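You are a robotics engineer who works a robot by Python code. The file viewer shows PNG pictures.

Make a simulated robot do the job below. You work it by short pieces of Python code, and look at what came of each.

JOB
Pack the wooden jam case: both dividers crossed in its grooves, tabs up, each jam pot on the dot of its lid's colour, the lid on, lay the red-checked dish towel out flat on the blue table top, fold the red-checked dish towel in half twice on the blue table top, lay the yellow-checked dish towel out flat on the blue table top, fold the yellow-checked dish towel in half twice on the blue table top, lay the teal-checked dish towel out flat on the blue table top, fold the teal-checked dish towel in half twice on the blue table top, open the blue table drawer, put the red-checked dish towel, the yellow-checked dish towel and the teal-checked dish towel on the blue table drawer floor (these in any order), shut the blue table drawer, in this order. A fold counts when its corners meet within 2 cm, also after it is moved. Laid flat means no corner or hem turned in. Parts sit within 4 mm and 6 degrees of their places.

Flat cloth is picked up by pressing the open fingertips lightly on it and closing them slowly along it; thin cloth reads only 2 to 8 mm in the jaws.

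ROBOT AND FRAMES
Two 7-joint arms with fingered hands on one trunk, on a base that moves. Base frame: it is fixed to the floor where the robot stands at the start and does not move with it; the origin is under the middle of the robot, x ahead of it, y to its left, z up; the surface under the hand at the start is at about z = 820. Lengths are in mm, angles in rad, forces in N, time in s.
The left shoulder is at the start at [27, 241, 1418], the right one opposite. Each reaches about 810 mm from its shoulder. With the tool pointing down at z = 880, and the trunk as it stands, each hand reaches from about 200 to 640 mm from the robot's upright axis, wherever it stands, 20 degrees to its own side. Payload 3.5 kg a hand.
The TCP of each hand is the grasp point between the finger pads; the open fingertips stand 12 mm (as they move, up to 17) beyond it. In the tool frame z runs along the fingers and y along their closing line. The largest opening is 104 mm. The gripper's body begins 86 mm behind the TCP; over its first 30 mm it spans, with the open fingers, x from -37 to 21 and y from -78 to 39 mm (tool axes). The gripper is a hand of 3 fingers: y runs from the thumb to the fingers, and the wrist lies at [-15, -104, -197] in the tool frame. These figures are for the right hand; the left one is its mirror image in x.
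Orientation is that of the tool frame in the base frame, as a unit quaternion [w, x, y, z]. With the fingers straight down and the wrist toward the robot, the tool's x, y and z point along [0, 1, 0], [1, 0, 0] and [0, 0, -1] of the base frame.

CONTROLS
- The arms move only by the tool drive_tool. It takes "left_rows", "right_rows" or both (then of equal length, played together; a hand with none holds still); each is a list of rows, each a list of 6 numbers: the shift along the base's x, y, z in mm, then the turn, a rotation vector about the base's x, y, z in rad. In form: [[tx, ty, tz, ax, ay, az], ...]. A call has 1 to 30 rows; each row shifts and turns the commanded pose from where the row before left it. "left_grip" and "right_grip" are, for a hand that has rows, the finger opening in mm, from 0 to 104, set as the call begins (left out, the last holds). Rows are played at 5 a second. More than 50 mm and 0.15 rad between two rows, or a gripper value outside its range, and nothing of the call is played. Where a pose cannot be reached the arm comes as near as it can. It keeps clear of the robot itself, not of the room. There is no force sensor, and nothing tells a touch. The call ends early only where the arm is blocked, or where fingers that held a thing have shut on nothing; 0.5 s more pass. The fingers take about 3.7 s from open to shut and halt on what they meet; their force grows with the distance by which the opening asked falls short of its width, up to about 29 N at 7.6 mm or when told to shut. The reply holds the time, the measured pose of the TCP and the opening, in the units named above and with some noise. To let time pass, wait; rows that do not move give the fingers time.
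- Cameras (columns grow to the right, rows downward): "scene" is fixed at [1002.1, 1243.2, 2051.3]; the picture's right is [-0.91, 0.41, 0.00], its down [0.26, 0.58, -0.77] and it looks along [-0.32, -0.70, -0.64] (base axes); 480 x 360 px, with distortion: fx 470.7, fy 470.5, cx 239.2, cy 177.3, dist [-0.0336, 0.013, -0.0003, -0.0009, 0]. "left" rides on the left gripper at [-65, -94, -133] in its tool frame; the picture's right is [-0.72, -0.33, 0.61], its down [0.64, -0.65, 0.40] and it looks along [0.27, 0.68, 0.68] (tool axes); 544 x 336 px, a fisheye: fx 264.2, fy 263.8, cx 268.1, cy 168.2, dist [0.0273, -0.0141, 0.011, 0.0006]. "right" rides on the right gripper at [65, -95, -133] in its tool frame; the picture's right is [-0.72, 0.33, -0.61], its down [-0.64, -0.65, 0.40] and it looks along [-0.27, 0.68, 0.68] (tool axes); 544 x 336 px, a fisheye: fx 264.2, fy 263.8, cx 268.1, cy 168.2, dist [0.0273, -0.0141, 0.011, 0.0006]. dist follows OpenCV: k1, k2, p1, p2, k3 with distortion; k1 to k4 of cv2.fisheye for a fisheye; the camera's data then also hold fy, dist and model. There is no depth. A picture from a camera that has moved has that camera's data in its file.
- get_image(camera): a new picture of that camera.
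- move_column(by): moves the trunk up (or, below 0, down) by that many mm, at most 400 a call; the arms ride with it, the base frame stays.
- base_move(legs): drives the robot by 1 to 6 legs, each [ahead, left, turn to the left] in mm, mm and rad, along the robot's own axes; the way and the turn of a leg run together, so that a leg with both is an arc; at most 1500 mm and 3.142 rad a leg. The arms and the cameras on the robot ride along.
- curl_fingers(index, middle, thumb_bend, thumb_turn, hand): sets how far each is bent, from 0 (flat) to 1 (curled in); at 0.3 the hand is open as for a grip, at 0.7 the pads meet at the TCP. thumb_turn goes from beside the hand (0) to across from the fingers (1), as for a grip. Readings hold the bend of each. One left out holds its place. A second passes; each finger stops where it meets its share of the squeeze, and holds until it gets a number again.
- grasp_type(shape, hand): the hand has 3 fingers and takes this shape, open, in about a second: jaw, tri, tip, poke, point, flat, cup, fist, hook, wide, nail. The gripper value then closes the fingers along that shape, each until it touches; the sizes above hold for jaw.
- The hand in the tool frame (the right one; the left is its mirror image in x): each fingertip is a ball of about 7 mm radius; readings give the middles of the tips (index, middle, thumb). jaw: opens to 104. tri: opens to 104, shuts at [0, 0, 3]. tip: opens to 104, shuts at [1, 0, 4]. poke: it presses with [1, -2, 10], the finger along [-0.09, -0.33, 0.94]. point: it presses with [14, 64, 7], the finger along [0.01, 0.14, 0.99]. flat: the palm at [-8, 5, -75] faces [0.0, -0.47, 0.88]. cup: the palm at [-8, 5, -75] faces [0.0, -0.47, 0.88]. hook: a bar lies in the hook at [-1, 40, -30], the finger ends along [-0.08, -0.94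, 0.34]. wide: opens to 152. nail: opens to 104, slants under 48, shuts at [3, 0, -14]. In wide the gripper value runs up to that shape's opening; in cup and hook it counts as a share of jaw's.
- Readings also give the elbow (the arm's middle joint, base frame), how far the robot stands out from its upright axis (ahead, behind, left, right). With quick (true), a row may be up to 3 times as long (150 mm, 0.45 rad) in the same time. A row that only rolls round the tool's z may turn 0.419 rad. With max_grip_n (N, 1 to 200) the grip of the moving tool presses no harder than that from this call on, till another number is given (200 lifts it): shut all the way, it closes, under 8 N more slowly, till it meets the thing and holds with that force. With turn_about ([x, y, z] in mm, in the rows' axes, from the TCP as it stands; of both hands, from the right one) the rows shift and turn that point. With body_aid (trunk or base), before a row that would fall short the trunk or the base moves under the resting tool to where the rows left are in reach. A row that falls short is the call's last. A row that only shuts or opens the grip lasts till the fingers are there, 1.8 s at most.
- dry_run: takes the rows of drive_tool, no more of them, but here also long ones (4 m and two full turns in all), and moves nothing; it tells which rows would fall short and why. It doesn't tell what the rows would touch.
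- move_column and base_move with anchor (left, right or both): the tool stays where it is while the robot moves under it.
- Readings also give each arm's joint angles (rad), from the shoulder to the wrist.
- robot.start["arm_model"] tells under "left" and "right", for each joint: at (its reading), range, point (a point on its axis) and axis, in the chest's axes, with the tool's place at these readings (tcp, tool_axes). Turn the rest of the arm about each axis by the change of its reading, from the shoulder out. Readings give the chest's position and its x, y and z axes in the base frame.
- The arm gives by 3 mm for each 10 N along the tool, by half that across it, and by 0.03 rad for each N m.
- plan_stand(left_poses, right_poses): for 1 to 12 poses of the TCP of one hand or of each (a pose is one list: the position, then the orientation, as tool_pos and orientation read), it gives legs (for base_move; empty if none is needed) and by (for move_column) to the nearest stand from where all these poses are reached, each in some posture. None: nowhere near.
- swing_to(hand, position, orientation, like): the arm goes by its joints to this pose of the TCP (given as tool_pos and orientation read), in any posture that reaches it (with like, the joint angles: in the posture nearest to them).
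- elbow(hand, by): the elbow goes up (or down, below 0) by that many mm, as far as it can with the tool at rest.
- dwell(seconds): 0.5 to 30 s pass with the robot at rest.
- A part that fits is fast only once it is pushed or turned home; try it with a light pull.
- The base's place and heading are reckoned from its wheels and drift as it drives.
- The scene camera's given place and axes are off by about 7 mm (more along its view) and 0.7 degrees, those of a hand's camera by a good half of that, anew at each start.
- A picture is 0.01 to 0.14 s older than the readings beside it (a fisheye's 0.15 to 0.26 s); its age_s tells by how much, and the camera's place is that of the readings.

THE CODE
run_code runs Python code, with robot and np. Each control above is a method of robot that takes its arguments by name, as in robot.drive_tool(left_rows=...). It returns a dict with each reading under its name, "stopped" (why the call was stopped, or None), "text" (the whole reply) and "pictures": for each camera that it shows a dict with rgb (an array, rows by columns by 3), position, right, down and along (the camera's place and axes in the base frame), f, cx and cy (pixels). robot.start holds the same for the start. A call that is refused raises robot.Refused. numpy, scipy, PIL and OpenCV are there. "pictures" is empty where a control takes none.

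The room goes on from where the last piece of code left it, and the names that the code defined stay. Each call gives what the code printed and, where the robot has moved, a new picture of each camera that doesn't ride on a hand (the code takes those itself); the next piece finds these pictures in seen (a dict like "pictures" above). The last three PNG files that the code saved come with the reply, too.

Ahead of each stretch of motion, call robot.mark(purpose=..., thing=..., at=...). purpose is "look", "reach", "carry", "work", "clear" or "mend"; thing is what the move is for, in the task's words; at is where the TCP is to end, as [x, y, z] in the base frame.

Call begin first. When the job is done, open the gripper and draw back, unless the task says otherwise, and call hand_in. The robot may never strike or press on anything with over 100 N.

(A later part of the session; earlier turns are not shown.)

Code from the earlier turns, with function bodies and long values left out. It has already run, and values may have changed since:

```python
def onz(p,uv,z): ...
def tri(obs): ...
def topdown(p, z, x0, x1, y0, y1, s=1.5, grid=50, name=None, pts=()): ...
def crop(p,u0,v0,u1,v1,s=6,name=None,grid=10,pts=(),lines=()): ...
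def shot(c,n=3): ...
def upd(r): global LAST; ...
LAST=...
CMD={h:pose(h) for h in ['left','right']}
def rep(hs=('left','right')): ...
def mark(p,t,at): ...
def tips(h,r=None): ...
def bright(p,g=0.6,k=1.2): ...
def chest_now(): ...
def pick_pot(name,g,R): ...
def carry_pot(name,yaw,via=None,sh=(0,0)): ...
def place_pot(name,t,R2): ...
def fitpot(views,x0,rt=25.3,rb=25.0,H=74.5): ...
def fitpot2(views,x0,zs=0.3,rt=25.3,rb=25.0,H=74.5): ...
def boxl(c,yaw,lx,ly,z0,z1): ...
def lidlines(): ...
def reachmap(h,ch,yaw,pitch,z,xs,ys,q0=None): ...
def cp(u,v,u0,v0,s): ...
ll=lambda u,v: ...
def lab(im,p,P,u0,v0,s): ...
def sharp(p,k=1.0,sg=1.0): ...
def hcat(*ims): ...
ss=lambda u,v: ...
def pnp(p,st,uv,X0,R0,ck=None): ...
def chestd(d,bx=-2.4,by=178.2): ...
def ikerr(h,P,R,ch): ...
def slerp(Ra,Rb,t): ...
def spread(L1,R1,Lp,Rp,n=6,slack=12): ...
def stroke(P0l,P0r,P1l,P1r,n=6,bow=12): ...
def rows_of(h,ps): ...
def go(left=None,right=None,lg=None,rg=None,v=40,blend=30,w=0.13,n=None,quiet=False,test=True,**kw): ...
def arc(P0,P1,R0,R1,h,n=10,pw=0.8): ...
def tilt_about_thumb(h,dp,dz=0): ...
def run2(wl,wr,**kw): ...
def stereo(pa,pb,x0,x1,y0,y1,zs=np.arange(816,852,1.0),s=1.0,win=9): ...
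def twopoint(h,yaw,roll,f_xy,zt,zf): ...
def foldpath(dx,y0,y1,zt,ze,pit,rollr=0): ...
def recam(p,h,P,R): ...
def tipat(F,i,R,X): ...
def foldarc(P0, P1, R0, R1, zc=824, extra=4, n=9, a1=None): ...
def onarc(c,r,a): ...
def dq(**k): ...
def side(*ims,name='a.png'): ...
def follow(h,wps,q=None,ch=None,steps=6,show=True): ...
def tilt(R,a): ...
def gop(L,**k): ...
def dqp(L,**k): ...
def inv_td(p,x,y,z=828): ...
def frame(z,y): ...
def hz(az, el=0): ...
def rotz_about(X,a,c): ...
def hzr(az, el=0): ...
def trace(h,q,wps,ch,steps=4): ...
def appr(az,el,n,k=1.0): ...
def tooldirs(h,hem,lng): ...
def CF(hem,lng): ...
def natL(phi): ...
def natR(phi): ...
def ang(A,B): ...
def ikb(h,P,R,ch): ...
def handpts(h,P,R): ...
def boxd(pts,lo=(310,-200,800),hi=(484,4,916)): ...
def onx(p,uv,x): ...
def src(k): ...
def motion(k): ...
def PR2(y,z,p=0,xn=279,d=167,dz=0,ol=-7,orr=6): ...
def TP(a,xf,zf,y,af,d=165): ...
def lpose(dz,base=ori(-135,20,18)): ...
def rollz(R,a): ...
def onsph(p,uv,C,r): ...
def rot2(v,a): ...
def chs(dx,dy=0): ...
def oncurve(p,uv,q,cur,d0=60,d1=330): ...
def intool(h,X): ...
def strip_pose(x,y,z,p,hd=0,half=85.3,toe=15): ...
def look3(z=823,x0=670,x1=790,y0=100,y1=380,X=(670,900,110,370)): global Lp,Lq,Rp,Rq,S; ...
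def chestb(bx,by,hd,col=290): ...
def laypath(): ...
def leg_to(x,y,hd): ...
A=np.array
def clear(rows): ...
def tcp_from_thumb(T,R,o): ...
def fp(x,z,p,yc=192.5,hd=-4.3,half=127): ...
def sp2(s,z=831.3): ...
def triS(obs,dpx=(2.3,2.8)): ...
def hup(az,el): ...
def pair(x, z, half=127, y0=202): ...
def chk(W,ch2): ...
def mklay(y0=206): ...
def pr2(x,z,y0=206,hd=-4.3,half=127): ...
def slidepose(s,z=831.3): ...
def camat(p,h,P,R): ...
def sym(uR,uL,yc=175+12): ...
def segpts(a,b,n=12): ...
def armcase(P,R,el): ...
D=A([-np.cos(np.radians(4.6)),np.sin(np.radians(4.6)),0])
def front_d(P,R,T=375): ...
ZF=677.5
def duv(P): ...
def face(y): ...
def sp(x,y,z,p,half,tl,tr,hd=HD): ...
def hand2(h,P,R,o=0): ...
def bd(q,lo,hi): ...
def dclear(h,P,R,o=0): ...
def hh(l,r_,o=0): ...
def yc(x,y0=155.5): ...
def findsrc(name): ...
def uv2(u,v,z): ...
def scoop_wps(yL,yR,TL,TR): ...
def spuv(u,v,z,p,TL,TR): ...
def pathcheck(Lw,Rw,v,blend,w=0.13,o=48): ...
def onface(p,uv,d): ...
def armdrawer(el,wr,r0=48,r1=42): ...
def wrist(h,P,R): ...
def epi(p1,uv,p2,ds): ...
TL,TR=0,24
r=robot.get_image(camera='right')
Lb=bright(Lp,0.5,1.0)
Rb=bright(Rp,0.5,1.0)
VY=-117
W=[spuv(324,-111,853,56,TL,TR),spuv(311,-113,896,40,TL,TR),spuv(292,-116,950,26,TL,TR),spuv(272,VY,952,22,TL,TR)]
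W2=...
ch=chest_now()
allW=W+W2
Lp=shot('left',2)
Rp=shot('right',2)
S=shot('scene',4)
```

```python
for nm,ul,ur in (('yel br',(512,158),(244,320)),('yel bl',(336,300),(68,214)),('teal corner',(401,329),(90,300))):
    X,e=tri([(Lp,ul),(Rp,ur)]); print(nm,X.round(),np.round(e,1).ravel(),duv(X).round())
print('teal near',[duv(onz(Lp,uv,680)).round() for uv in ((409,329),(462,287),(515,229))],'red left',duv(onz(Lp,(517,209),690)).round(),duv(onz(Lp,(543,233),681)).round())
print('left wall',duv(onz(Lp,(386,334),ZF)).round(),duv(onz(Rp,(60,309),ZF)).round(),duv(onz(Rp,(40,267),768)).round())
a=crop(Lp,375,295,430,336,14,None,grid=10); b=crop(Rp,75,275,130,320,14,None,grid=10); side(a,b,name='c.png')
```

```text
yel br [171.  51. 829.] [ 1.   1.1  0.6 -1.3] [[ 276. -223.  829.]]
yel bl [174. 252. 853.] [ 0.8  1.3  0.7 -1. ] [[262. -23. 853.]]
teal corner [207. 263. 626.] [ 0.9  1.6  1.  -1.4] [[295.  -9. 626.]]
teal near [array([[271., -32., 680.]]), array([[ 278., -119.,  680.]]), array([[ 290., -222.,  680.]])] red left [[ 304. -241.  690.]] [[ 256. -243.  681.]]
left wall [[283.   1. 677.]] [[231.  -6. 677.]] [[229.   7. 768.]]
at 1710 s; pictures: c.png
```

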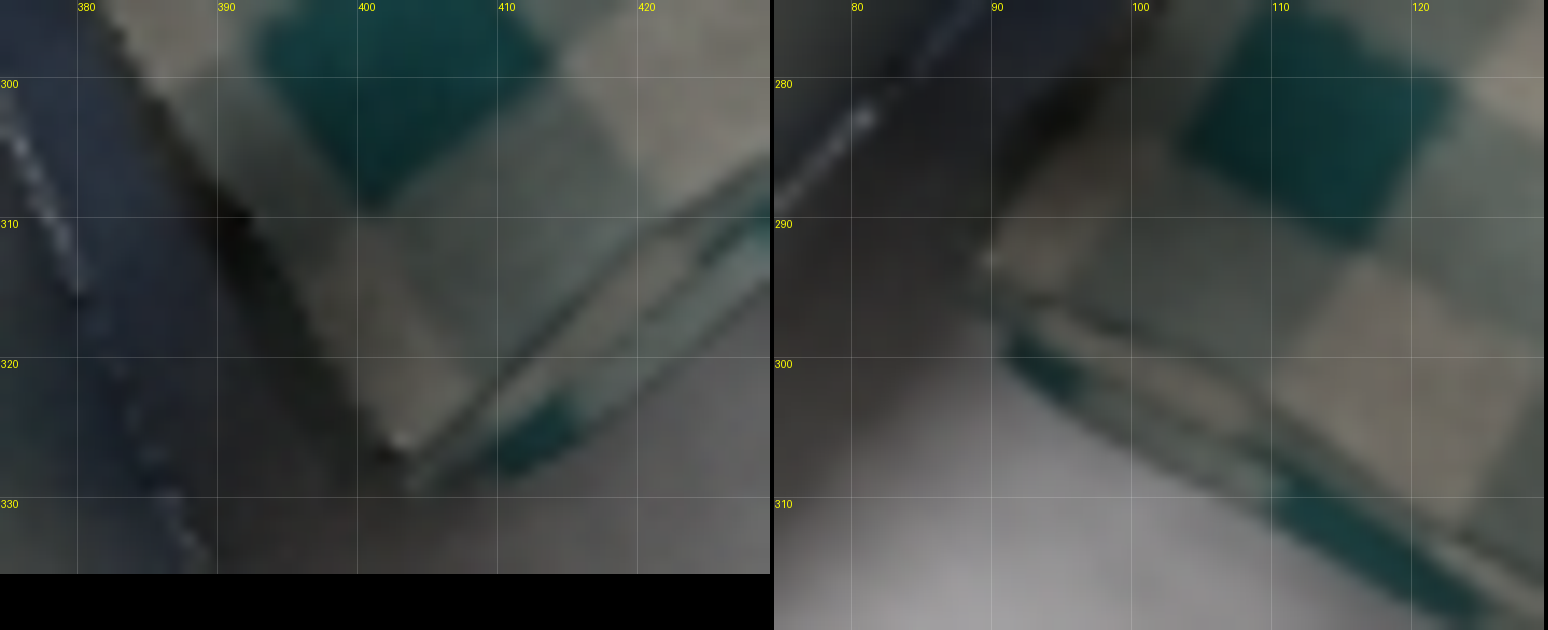

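```python
VY=-119
W=[spuv(248,VY,890,22,TL,TR),spuv(245,VY,822,23,TL,TR)]
gop(W,v=12,blend=15,w=0.1)
Lp=shot('left',2);Rp=shot('right',2);S=shot('scene',4)
crop(bright(Lp,0.6,1.05),220,0,544,336,3,'a.png'); crop(bright(Rp,0.6,1.05),0,0,324,336,3,'b.png')
crop(S,270,140,400,260,8,'c.png')
```

```text
t 1713.7 rows 13 stopped None
left [154.8 225.6 821.4] [-4.5 23.  -0.4] w 0.0 err [ 0.4 -0.8 -0.6] [-0.4 -0.  -0.1] q [1.05, 0.93, -1.38, 2.21, -0.04, -1.26, 1.48] elb [-103.0, 519.0, 997.0]
right [144.2  86.7 821.6] [-4.4 23.1 24.2] w 0.0 err [ 0.7 -1.2 -0.4] [ 0.2 -0.1  0.2] q [0.8, 0.27, -1.15, 1.88, -0.2, -1.12, 1.41] elb [-148.0, -242.0, 887.0]
at 1714 s; pictures: scene, a.png, b.png, c.png
```

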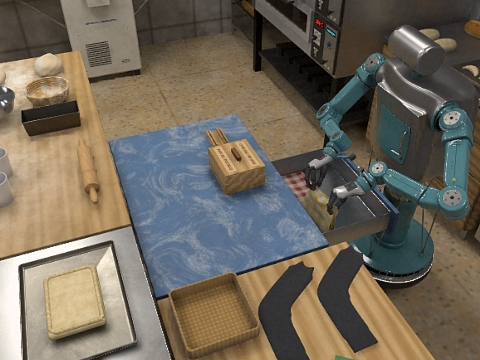

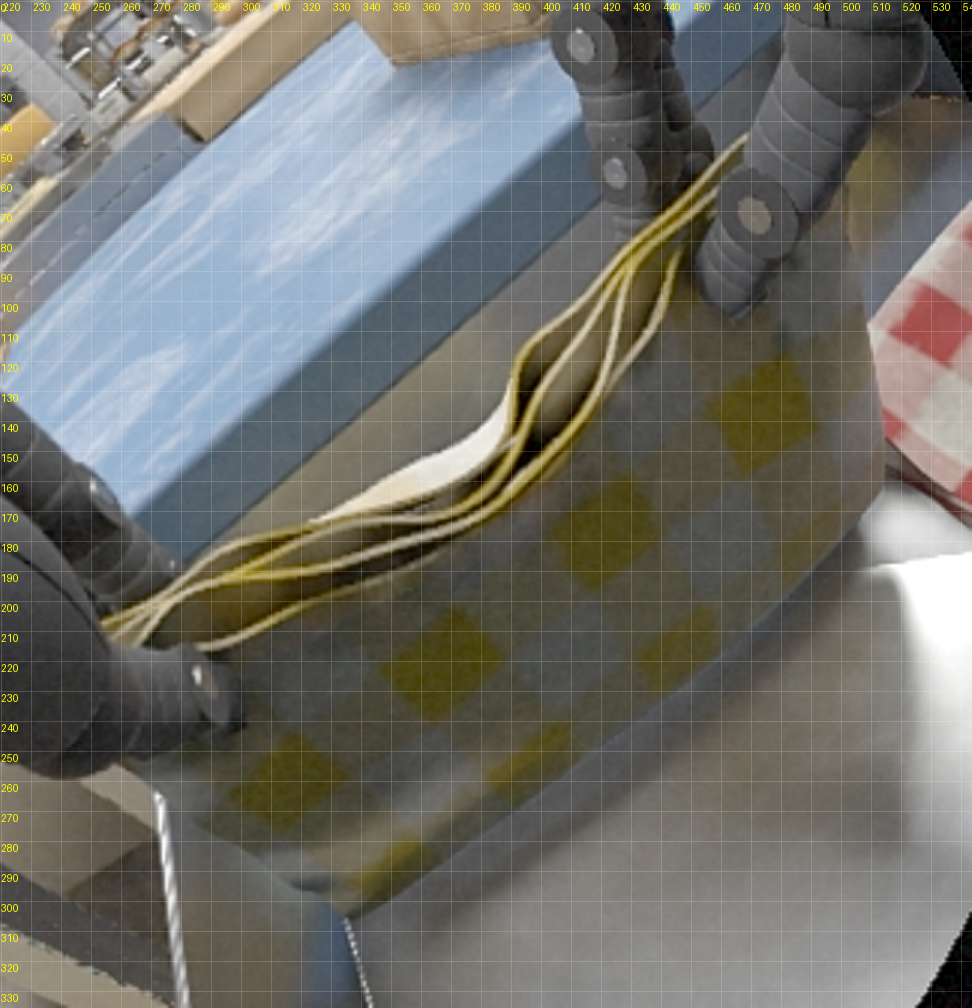

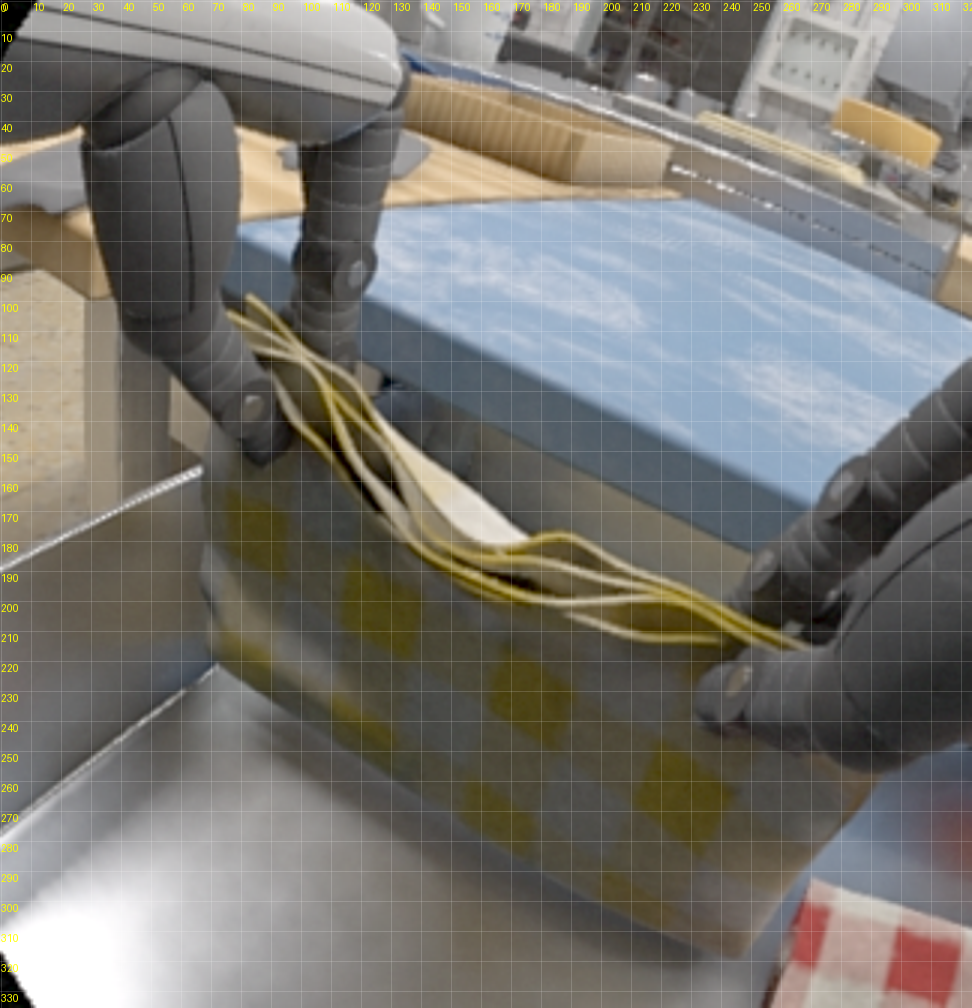

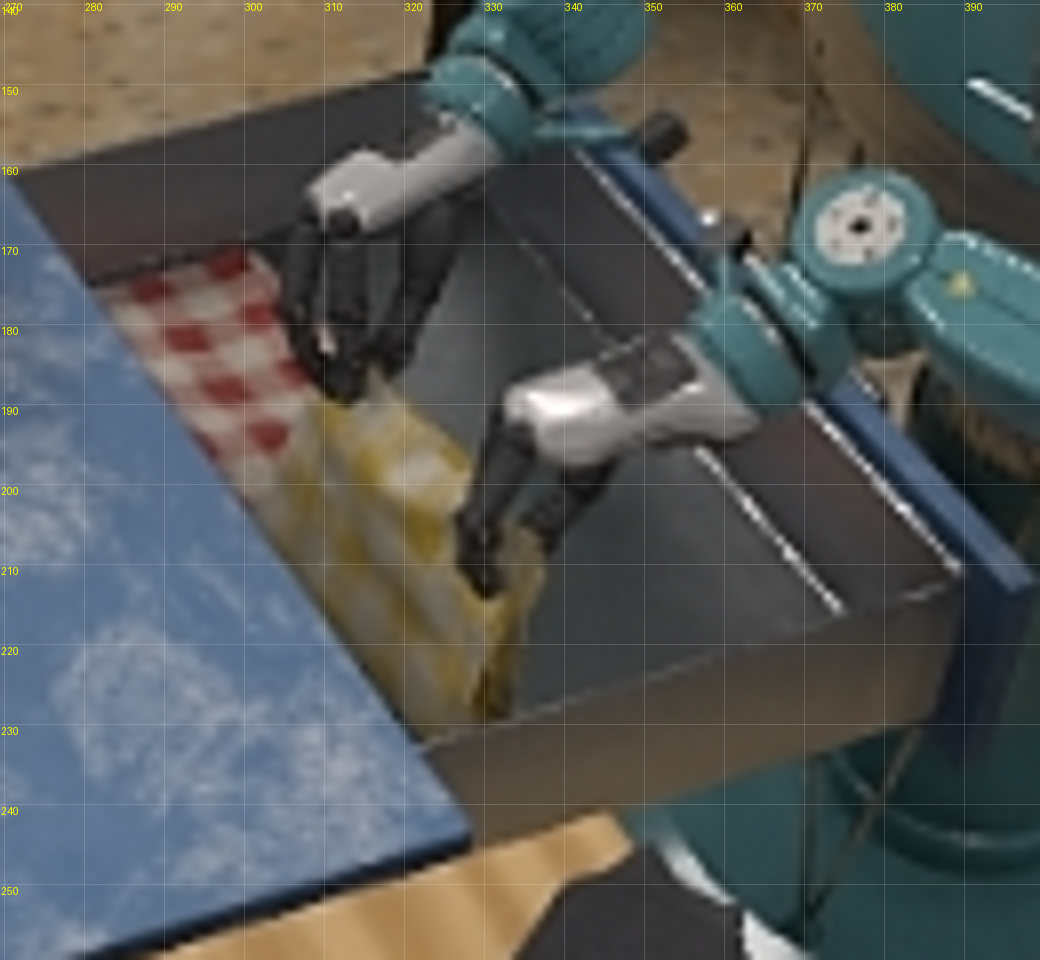

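```python
for nm,ul,ur in (('yel br',(511,161),(244,320)),('yel bl',(335,306),(71,220)),('sq',(435,231),(173,283)),('sq2',(382,266),(120,248))):
    X,e=tri([(Lp,ul),(Rp,ur)]); print(nm,X.round(),np.round(e,1).ravel(),duv(X).round())
W=[spuv(243,VY,801,23,TL,TR),spuv(214,VY,781,21,TL,TR),spuv(185,VY,750,17,TL,TR),spuv(156,VY,720,13,TL,TR),spuv(146,VY,705,12,TL,TR)]
pathcheck([w[0] for w in W],[w[1] for w in W],9,8,0.1,o=0)
ch=chest_now()
for h,i in (('right',1),):
    wp=[w[i] for w in W]
    for w,(qq,e,el) in list(zip(wp,trace(h,A(LAST[h+'_joint angles']),[CMD[h]]+wp,ch))): print(h,qq,round(e,1),el.round(),armdrawer(el,wrist(h,*w)))
# drawer front position in the present frame, from the scene picture
front=[uv2(u,v,783) for u in (0,-19) for v in (28,-100,-230,-360,-490)]+[uv2(0,v,ZF) for v in (0,-100,-230)]
crop(S,315,130,410,240,9,'c.png',pts=[p+A([4,11,0]) for p in front])
```

```text
yel br [148.  50. 695.] [ 1.   1.1  0.6 -1.3] [[ 253. -225.  695.]]
yel bl [165. 266. 693.] [ 0.2  0.4  0.2 -0.3] [[253.  -9. 693.]]
sq [206. 138. 625.] [ 0.4  0.5  0.3 -0.5] [[ 303. -133.  625.]]
sq2 [190. 210. 663.] [ 0.8  1.1  0.6 -1. ] [[282. -63. 663.]]
L56/T69/h26 L49/T69/h26 L44/T69/h26 L40/T74/h26 L38/T80/h26 L35/T86/h26 L34/F91/h26 L32/F85/h26 L32/F80/h26 L32/fl74/h26 L30/fl67/h26 L29/fl61/h26 L29/fl55/h26 L29/fl48/h26 L29/fl42/h26 L27/fl36/h26 L26/fl30/h26 fl24/fl23/h26 fl18/fl17/h26 fl16/fl14/h26
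right [ 0.77  0.27 -1.17  1.84 -0.25 -1.08  1.43] 0.0 [-155. -240.  881.] {'L': 279, 'R': 76, 'F': 57}
right [ 0.7   0.28 -1.19  1.88 -0.29 -1.11  1.46] 0.0 [-172. -242.  871.] {'L': 272, 'R': 68, 'F': 48}
right [ 0.64  0.29 -1.22  1.88 -0.3  -1.11  1.49] 0.0 [-190. -243.  862.] {'L': 264, 'R': 60, 'F': 40}
right [ 0.58  0.3  -1.24  1.87 -0.31 -1.11  1.51] 0.0 [-206. -244.  854.] {'L': 257, 'R': 56, 'F': 33}
right [ 0.55  0.3  -1.26  1.85 -0.33 -1.09  1.54] 0.0 [-214. -243.  851.] {'L': 253, 'R': 53, 'F': 26}
at 1714 s; pictures: c.png
```

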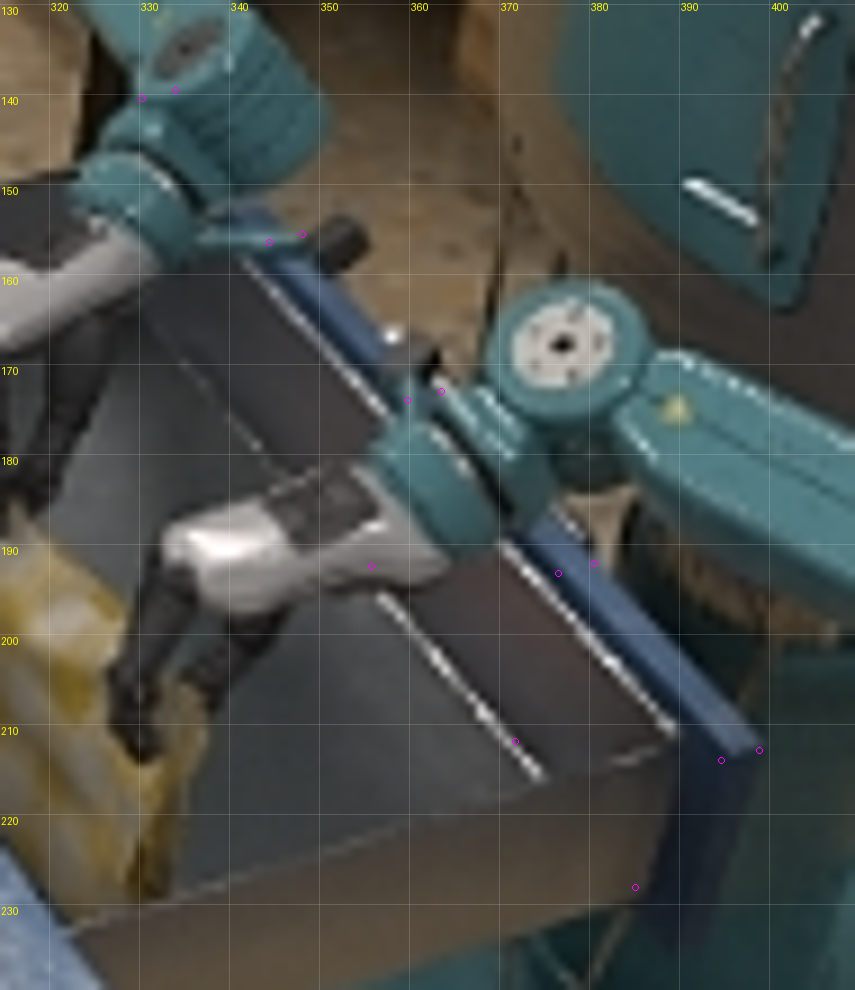

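```python
VY=-121
W=[spuv(243,VY,804,23,TL,TR),spuv(214,VY,784,21,TL,TR),spuv(184,VY,752,17,TL,TR),spuv(154,VY,720,13,TL,TR),spuv(144,VY,705,12,TL,TR)]
gop(W,v=9,blend=8,w=0.1)
Lp=shot('left',3);Rp=shot('right',3);S=shot('scene',4)
crop(bright(Lp,0.55,1.05),220,0,544,336,3,'a.png'); crop(bright(Rp,0.55,1.05),0,0,324,336,3,'b.png')
crop(S,270,140,410,260,8,'c.png')
```

```text
t 1718.1 rows 20 stopped None
left [ 54.8 231.6 705.1] [-4.6 12.2 -0.2] w 0.0 err [ 1.3 -0.8  0.1] [-0.2 -0.2 -0.2] q [0.83, 0.92, -1.53, 2.18, -0.21, -1.26, 1.62] elb [-138.0, 520.0, 961.0]
right [ 44.3  93.1 704.2] [-4.4 12.5 24.1] w 0.0 err [ 1.7 -0.7 -0.8] [ 0.1 -0.5  0.1] q [0.55, 0.31, -1.25, 1.86, -0.35, -1.08, 1.54] elb [-216.0, -245.0, 851.0]
at 1718 s; pictures: scene, a.png, b.png, c.png
```

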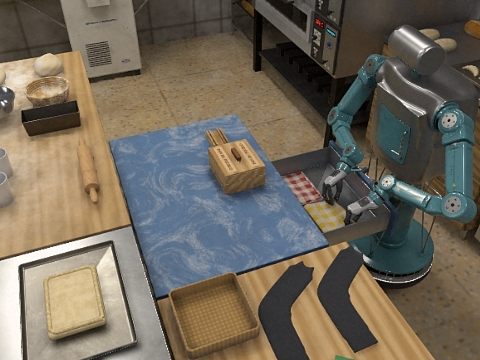

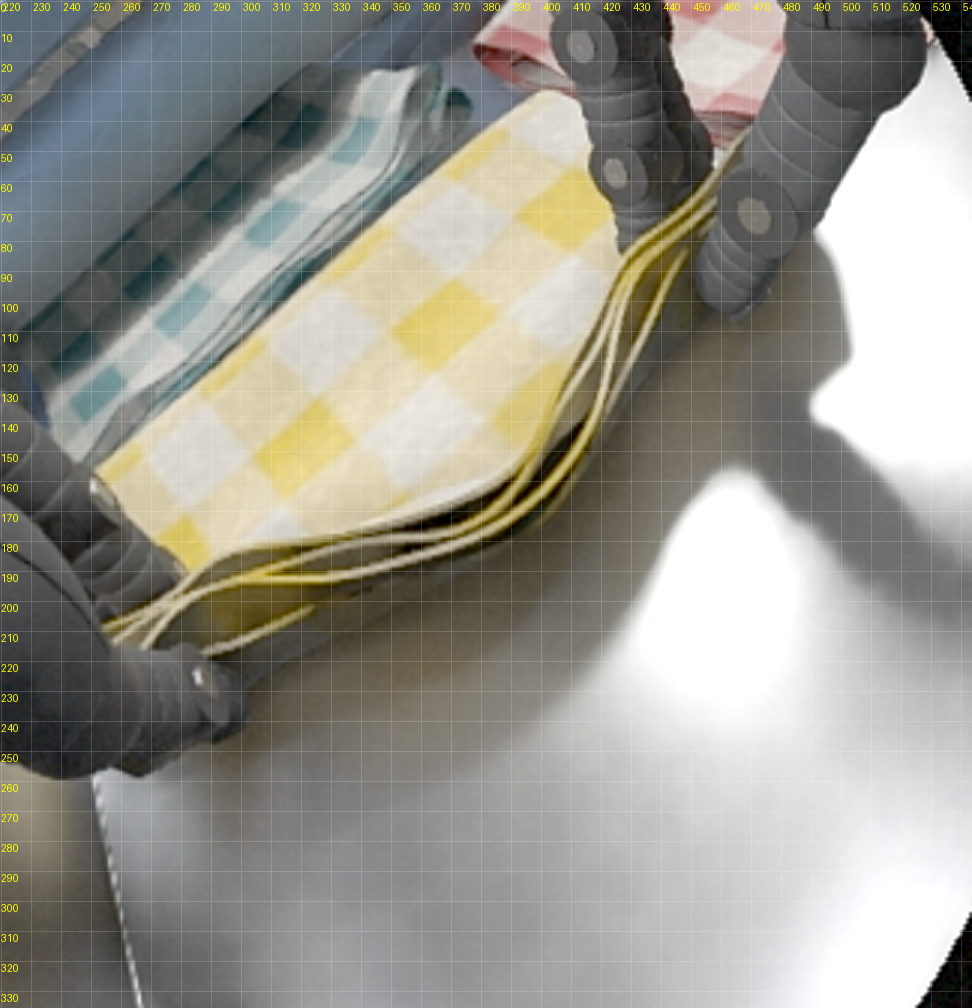

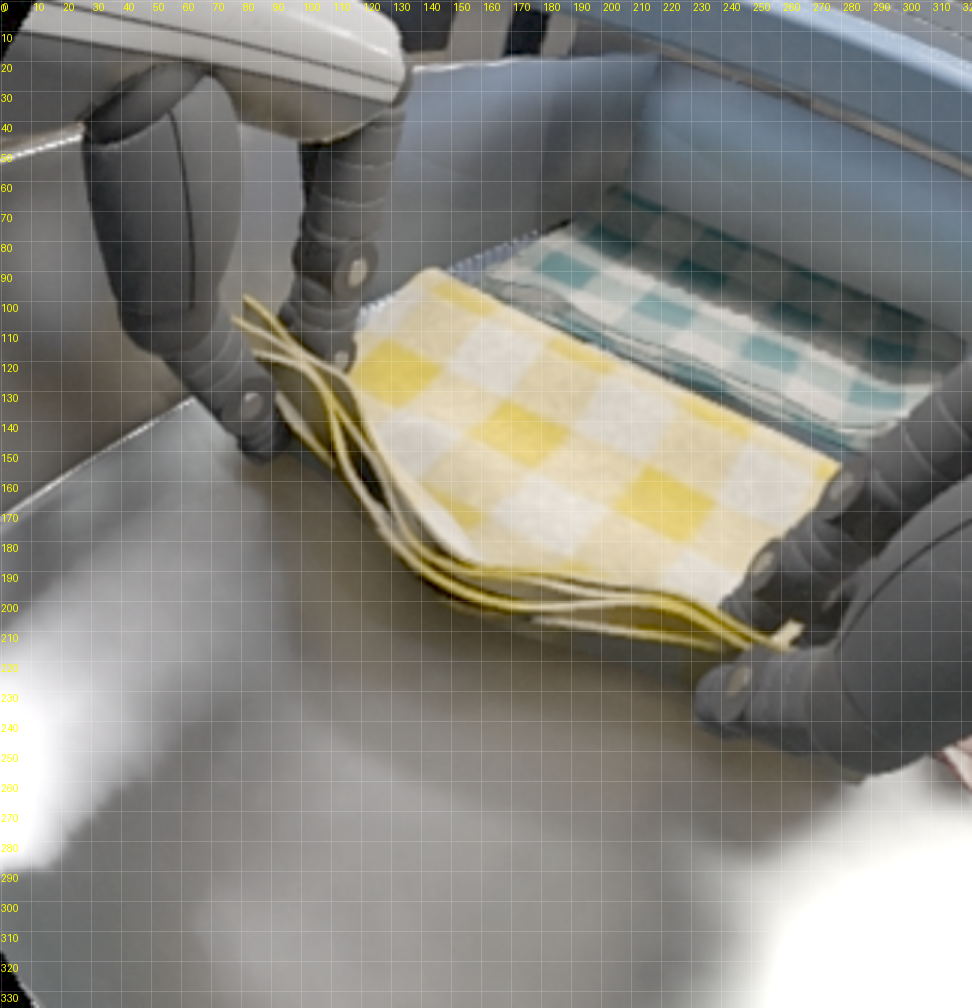

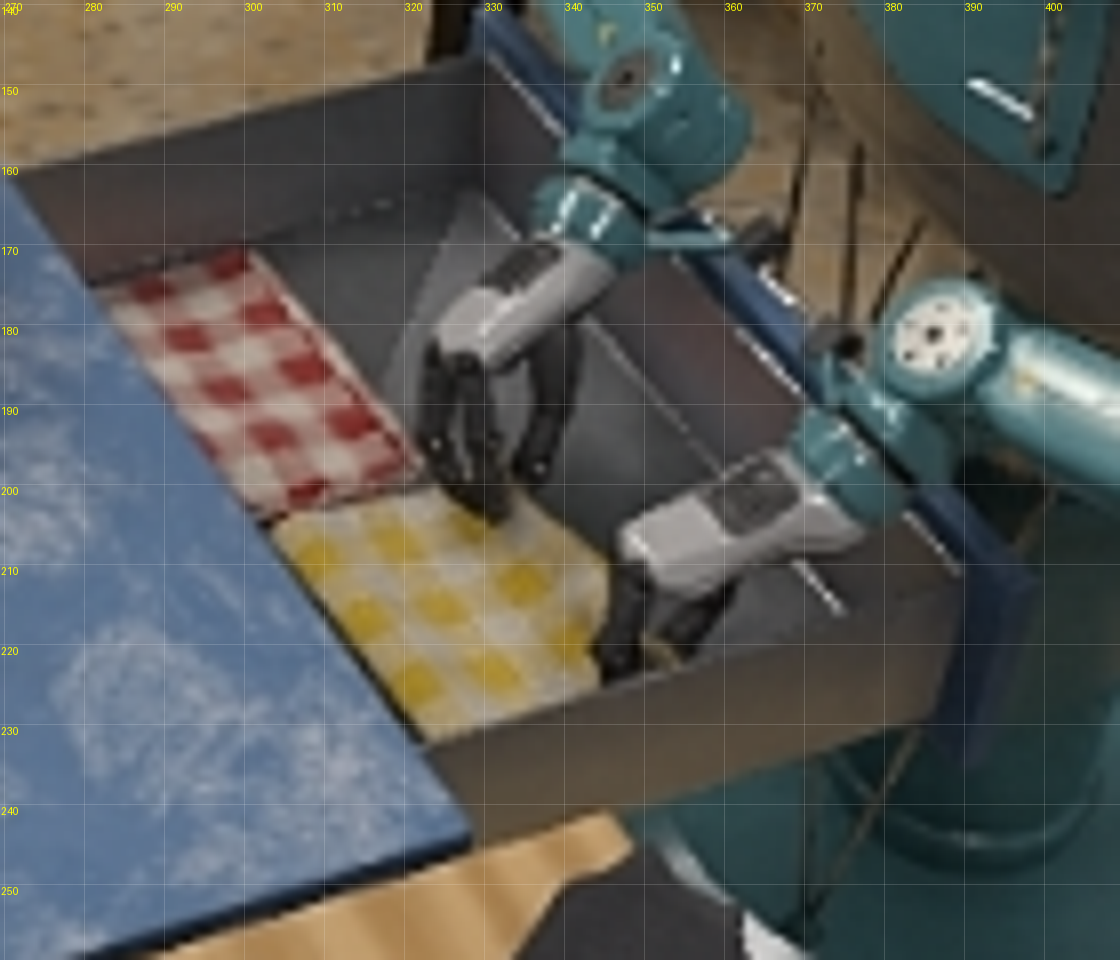

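```python
mark('clear','yellow-checked dish towel',spuv(116,VY,750,10,TL,TR)[0][0])
gop([spuv(143,VY,707,12,TL,TR)],lg=22,rg=22,n=4,quiet=True)
W=[spuv(130,VY,724,11,TL,TR),spuv(115,VY,750,10,TL,TR)]
pathcheck([w[0] for w in W],[w[1] for w in W],10,5,0.1,o=22)
gop(W,v=10,blend=5)
Lp=shot('left',5);Rp=shot('right',5)
crop(bright(Lp,0.55,1.05),220,20,544,336,4,'a.png'); crop(bright(Rp,0.55,1.05),0,20,324,336,4,'b.png')
side(topdown(bright(Lp,0.6,1.05),684,-10,280,20,310,2.6),topdown(bright(Rp,0.6,1.05),684,-10,280,20,310,2.6),name='c.png')
```

```text
fl19/fl19/h26 F26/fl26/h26 L28/F31/h26 L30/F36/h26 L30/F35/h26 L31/F35/h26 L31/F36/h26
t 1721.6 rows 7 stopped None
left [ 25.6 234.2 750.1] [-4.6 10.4 -0.1] w 24.8 err [ 1.  -0.4  0.1] [-0.1 -0.4 -0.1] q [0.84, 0.99, -1.5, 2.4, -0.13, -1.4, 1.56] elb [-143.0, 534.0, 976.0]
right [ 15.2  95.4 749.7] [-4.5 10.4 23.9] w 23.7 err [ 1.5 -0.7 -0.3] [-0.1 -0.4 -0.1] q [0.55, 0.31, -1.26, 2.06, -0.28, -1.28, 1.48] elb [-216.0, -248.0, 852.0]
at 1722 s; pictures: scene, a.png, b.png, c.png
```

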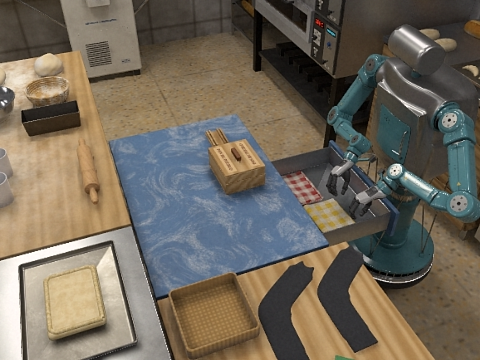

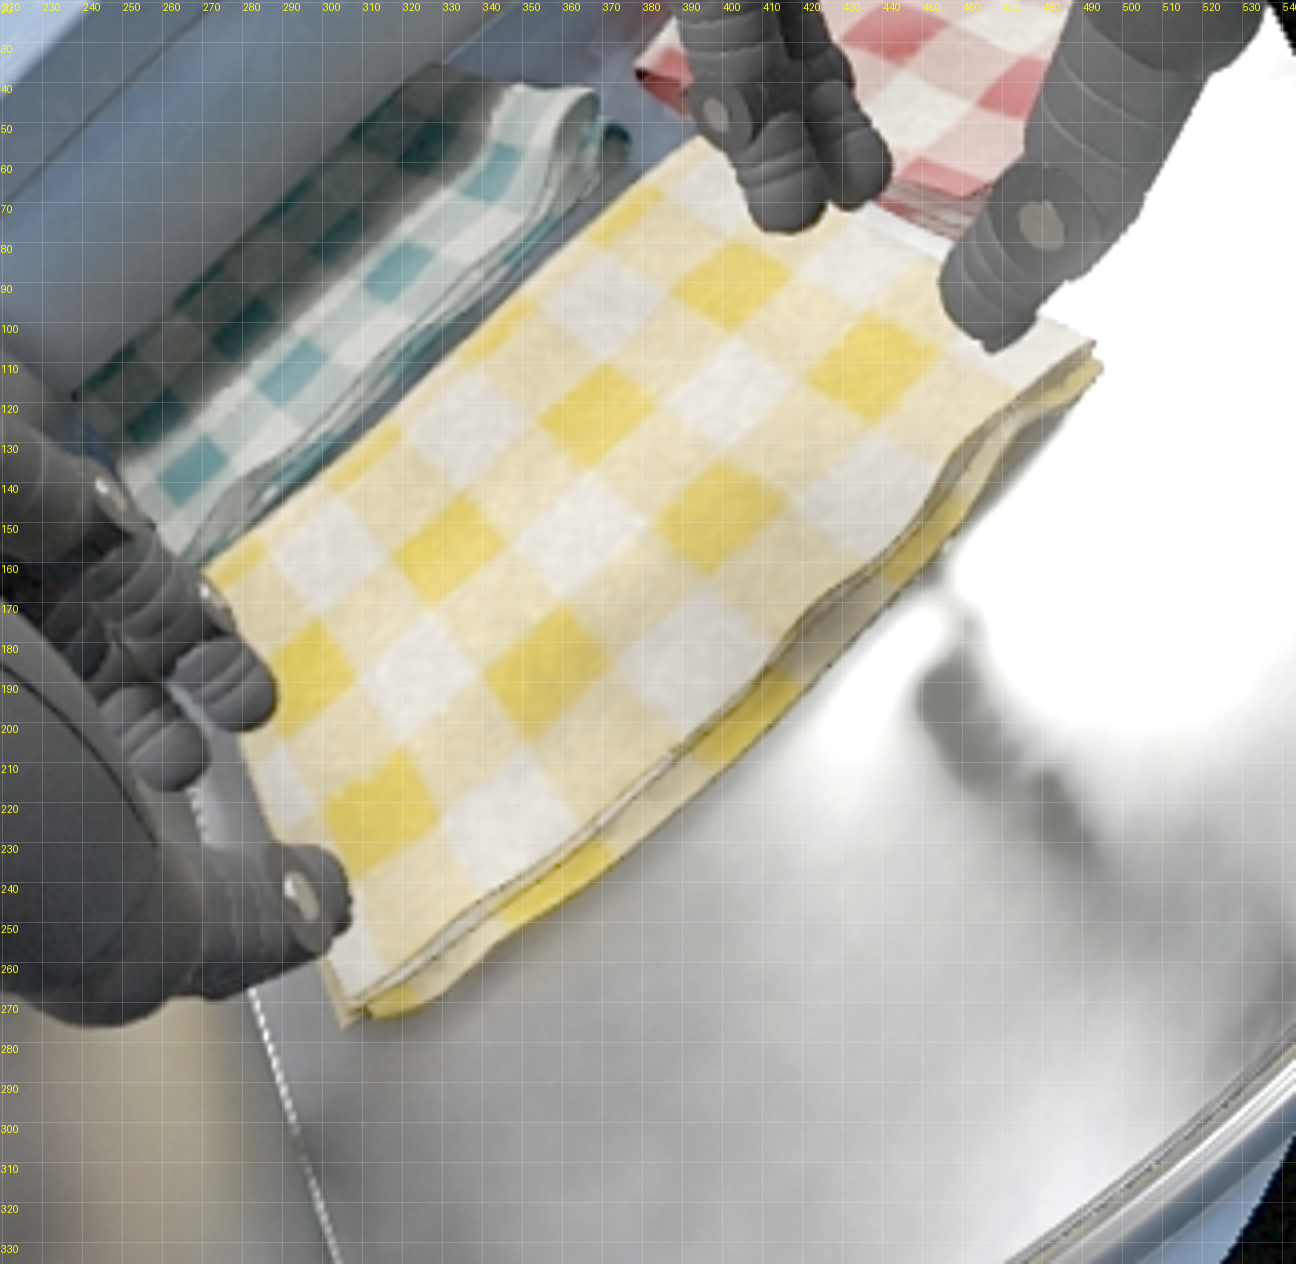

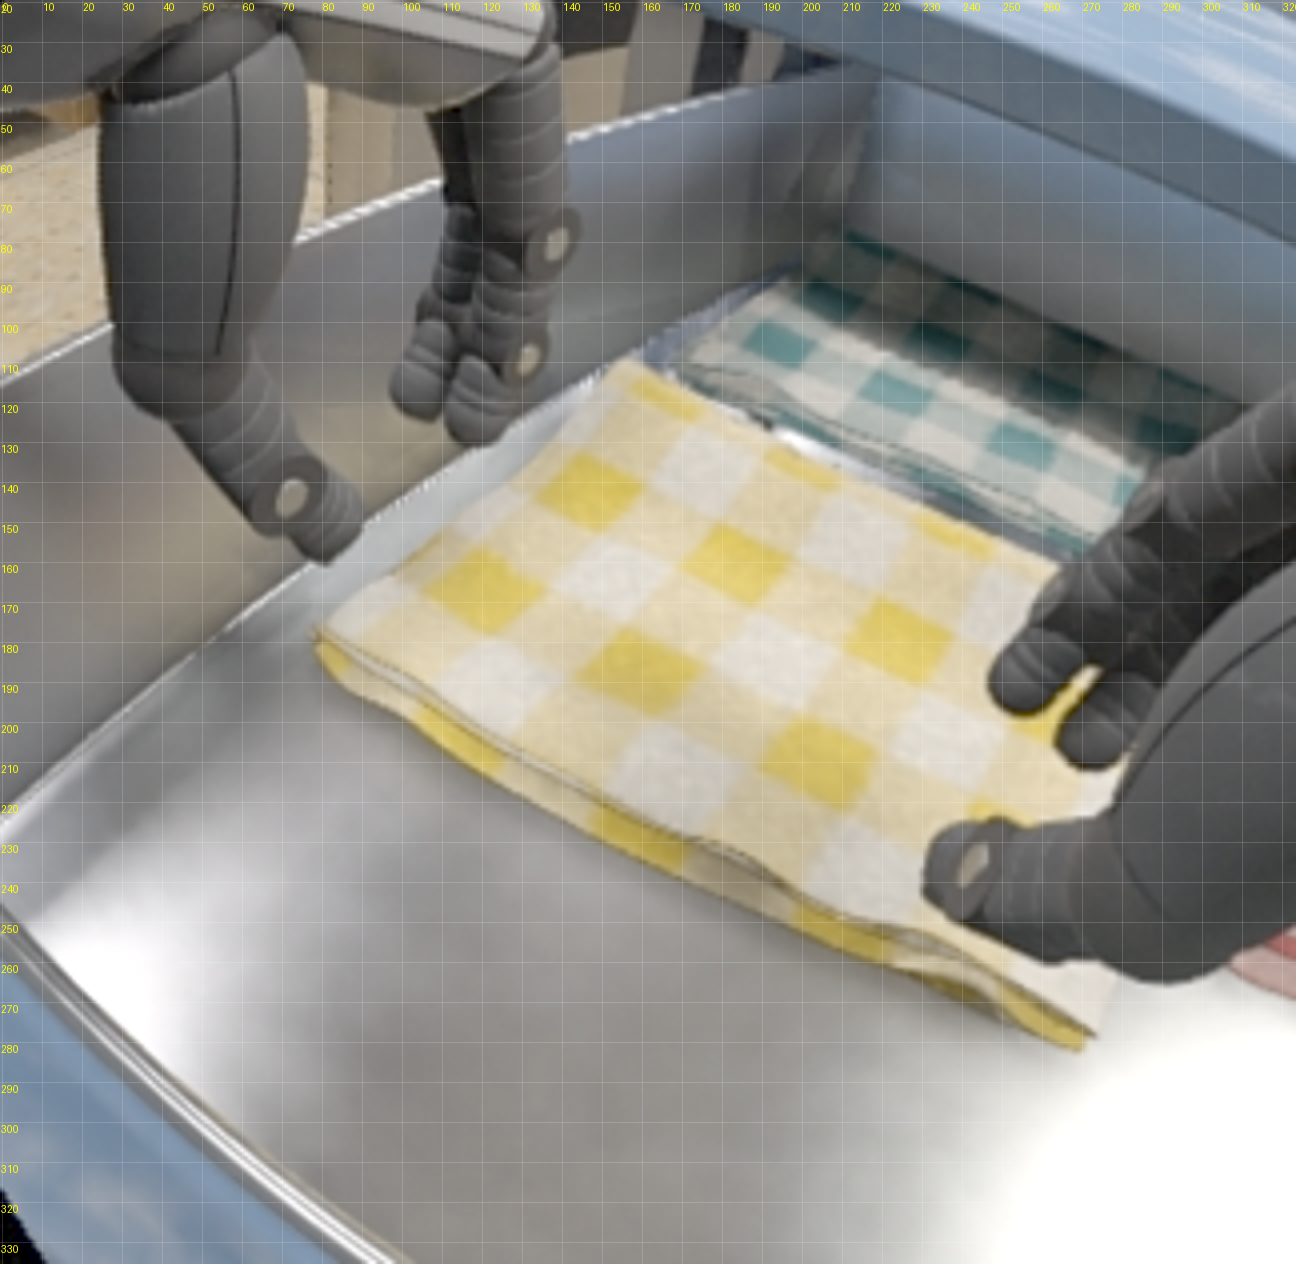

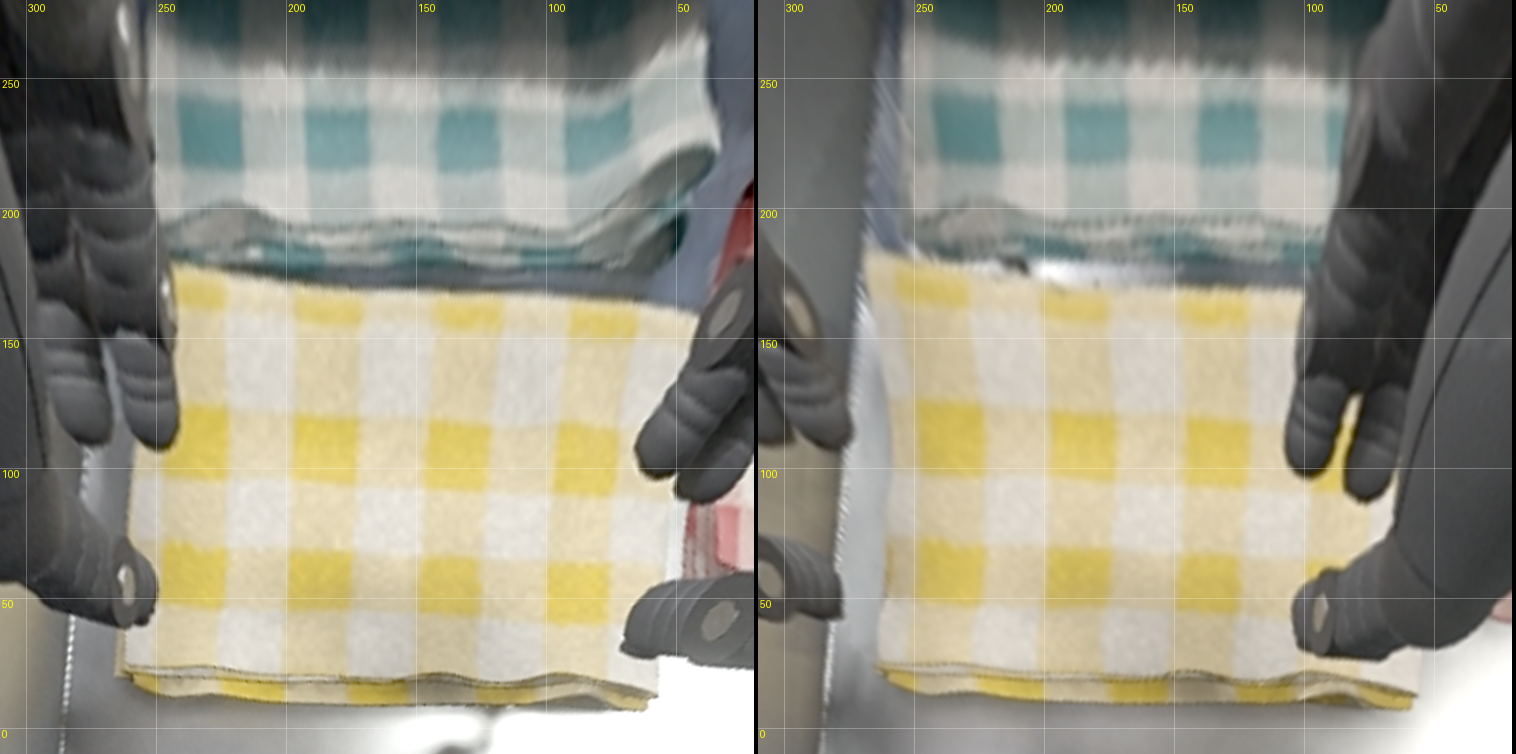

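```python
a=crop(Lp,285,250,335,290,14,None,grid=10); b=crop(Rp,60,160,110,200,14,None,grid=10); side(a,b,name='c.png')
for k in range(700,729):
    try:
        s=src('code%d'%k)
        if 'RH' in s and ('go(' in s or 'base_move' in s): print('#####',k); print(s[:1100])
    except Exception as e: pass
print(D)
```

```text
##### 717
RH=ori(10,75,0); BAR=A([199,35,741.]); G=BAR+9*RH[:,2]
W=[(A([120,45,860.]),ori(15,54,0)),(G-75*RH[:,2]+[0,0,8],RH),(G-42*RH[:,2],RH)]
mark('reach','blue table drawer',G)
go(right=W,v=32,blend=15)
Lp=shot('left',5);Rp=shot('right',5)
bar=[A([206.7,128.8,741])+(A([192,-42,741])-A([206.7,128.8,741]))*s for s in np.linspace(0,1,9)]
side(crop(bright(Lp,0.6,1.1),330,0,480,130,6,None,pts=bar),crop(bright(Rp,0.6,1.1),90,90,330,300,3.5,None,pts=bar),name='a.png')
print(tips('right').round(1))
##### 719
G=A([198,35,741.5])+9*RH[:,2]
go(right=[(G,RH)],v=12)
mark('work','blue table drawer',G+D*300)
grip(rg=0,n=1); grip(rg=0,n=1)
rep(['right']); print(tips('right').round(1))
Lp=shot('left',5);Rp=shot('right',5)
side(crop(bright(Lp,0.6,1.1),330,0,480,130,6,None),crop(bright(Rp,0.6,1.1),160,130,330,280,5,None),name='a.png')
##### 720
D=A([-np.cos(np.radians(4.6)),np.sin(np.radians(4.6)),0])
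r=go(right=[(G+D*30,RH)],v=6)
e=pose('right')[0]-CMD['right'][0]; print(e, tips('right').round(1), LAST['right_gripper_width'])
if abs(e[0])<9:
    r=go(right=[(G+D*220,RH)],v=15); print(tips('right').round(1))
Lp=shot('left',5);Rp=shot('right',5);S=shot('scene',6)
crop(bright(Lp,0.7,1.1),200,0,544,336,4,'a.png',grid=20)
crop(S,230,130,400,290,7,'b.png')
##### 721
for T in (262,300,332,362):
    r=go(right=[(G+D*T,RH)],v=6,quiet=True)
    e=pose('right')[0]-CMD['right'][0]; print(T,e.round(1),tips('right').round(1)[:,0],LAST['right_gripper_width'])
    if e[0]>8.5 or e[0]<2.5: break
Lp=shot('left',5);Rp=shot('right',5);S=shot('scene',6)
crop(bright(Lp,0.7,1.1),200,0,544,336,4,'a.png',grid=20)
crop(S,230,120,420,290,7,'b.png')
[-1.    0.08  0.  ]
at 1722 s; pictures: c.png
```

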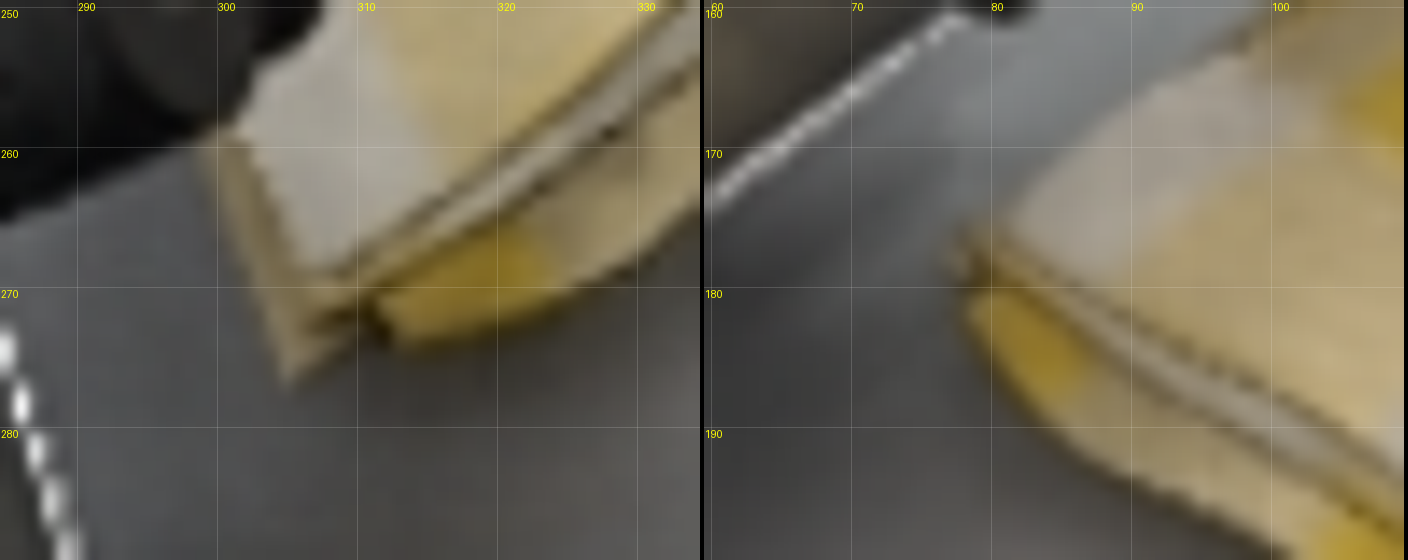

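```python
for l,r_ in [((306,270),(81,176)),((306,273),(77.5,176.5)),((305,277),(77,178.5)),((311.5,272),(78,181.5))]:
    X,res=tri([(Lp,l),(Rp,r_)]); print(np.round(X,1),np.round(res,1).ravel())
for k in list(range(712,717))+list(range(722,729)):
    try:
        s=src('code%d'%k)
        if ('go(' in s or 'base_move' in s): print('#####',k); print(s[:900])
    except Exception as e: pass
```

```text
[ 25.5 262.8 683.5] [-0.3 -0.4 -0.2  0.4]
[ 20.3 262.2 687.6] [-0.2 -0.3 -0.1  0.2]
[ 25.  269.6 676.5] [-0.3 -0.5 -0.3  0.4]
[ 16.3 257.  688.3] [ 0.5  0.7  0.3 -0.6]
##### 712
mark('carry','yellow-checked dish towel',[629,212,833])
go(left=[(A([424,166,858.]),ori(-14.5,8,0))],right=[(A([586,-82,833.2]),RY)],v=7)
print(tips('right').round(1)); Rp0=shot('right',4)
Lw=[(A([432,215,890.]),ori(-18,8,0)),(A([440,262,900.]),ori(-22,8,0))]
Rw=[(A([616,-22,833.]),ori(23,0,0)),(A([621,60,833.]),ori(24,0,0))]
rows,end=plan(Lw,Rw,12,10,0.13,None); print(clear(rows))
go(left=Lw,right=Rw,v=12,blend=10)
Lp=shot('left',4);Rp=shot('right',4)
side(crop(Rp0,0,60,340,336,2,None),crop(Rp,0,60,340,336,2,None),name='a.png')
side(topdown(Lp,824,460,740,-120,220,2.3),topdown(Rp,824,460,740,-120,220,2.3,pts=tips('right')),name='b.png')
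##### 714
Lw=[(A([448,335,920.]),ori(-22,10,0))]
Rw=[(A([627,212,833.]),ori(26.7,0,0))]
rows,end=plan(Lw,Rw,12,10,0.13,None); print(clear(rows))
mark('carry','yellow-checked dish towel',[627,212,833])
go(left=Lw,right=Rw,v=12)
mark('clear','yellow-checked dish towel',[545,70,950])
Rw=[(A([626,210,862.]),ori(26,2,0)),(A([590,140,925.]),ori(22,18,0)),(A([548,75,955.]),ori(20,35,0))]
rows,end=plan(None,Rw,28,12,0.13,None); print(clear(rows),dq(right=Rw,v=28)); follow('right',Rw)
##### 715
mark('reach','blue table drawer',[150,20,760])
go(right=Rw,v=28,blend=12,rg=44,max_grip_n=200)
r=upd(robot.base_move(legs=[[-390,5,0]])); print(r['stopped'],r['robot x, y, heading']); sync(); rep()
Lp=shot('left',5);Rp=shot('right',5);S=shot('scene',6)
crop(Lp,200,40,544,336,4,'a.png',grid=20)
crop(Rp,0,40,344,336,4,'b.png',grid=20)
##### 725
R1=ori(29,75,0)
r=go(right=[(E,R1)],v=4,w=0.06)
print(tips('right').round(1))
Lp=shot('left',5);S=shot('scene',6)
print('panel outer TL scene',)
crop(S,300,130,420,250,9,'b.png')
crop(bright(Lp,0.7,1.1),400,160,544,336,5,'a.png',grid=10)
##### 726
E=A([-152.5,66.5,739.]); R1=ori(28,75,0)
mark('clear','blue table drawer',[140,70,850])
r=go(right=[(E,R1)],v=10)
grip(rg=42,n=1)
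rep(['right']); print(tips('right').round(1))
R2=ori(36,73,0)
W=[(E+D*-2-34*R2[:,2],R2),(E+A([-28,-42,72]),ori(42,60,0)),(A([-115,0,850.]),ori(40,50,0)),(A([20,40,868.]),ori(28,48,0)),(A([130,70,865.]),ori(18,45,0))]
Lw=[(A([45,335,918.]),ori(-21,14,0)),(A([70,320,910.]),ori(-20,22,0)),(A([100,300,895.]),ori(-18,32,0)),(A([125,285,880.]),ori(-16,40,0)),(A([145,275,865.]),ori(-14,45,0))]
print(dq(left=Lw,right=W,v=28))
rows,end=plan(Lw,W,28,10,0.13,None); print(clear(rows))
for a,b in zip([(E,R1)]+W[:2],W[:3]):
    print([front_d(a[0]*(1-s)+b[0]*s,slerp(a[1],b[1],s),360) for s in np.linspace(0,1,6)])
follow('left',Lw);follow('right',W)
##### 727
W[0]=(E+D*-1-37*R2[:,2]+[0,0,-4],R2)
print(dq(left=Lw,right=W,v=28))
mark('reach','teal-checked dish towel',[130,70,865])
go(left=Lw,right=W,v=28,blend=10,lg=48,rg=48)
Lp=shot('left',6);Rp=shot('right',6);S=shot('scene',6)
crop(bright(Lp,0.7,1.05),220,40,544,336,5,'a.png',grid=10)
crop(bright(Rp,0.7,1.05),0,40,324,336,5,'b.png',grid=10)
at 1722 s; pictures: none, as the robot has not moved
```

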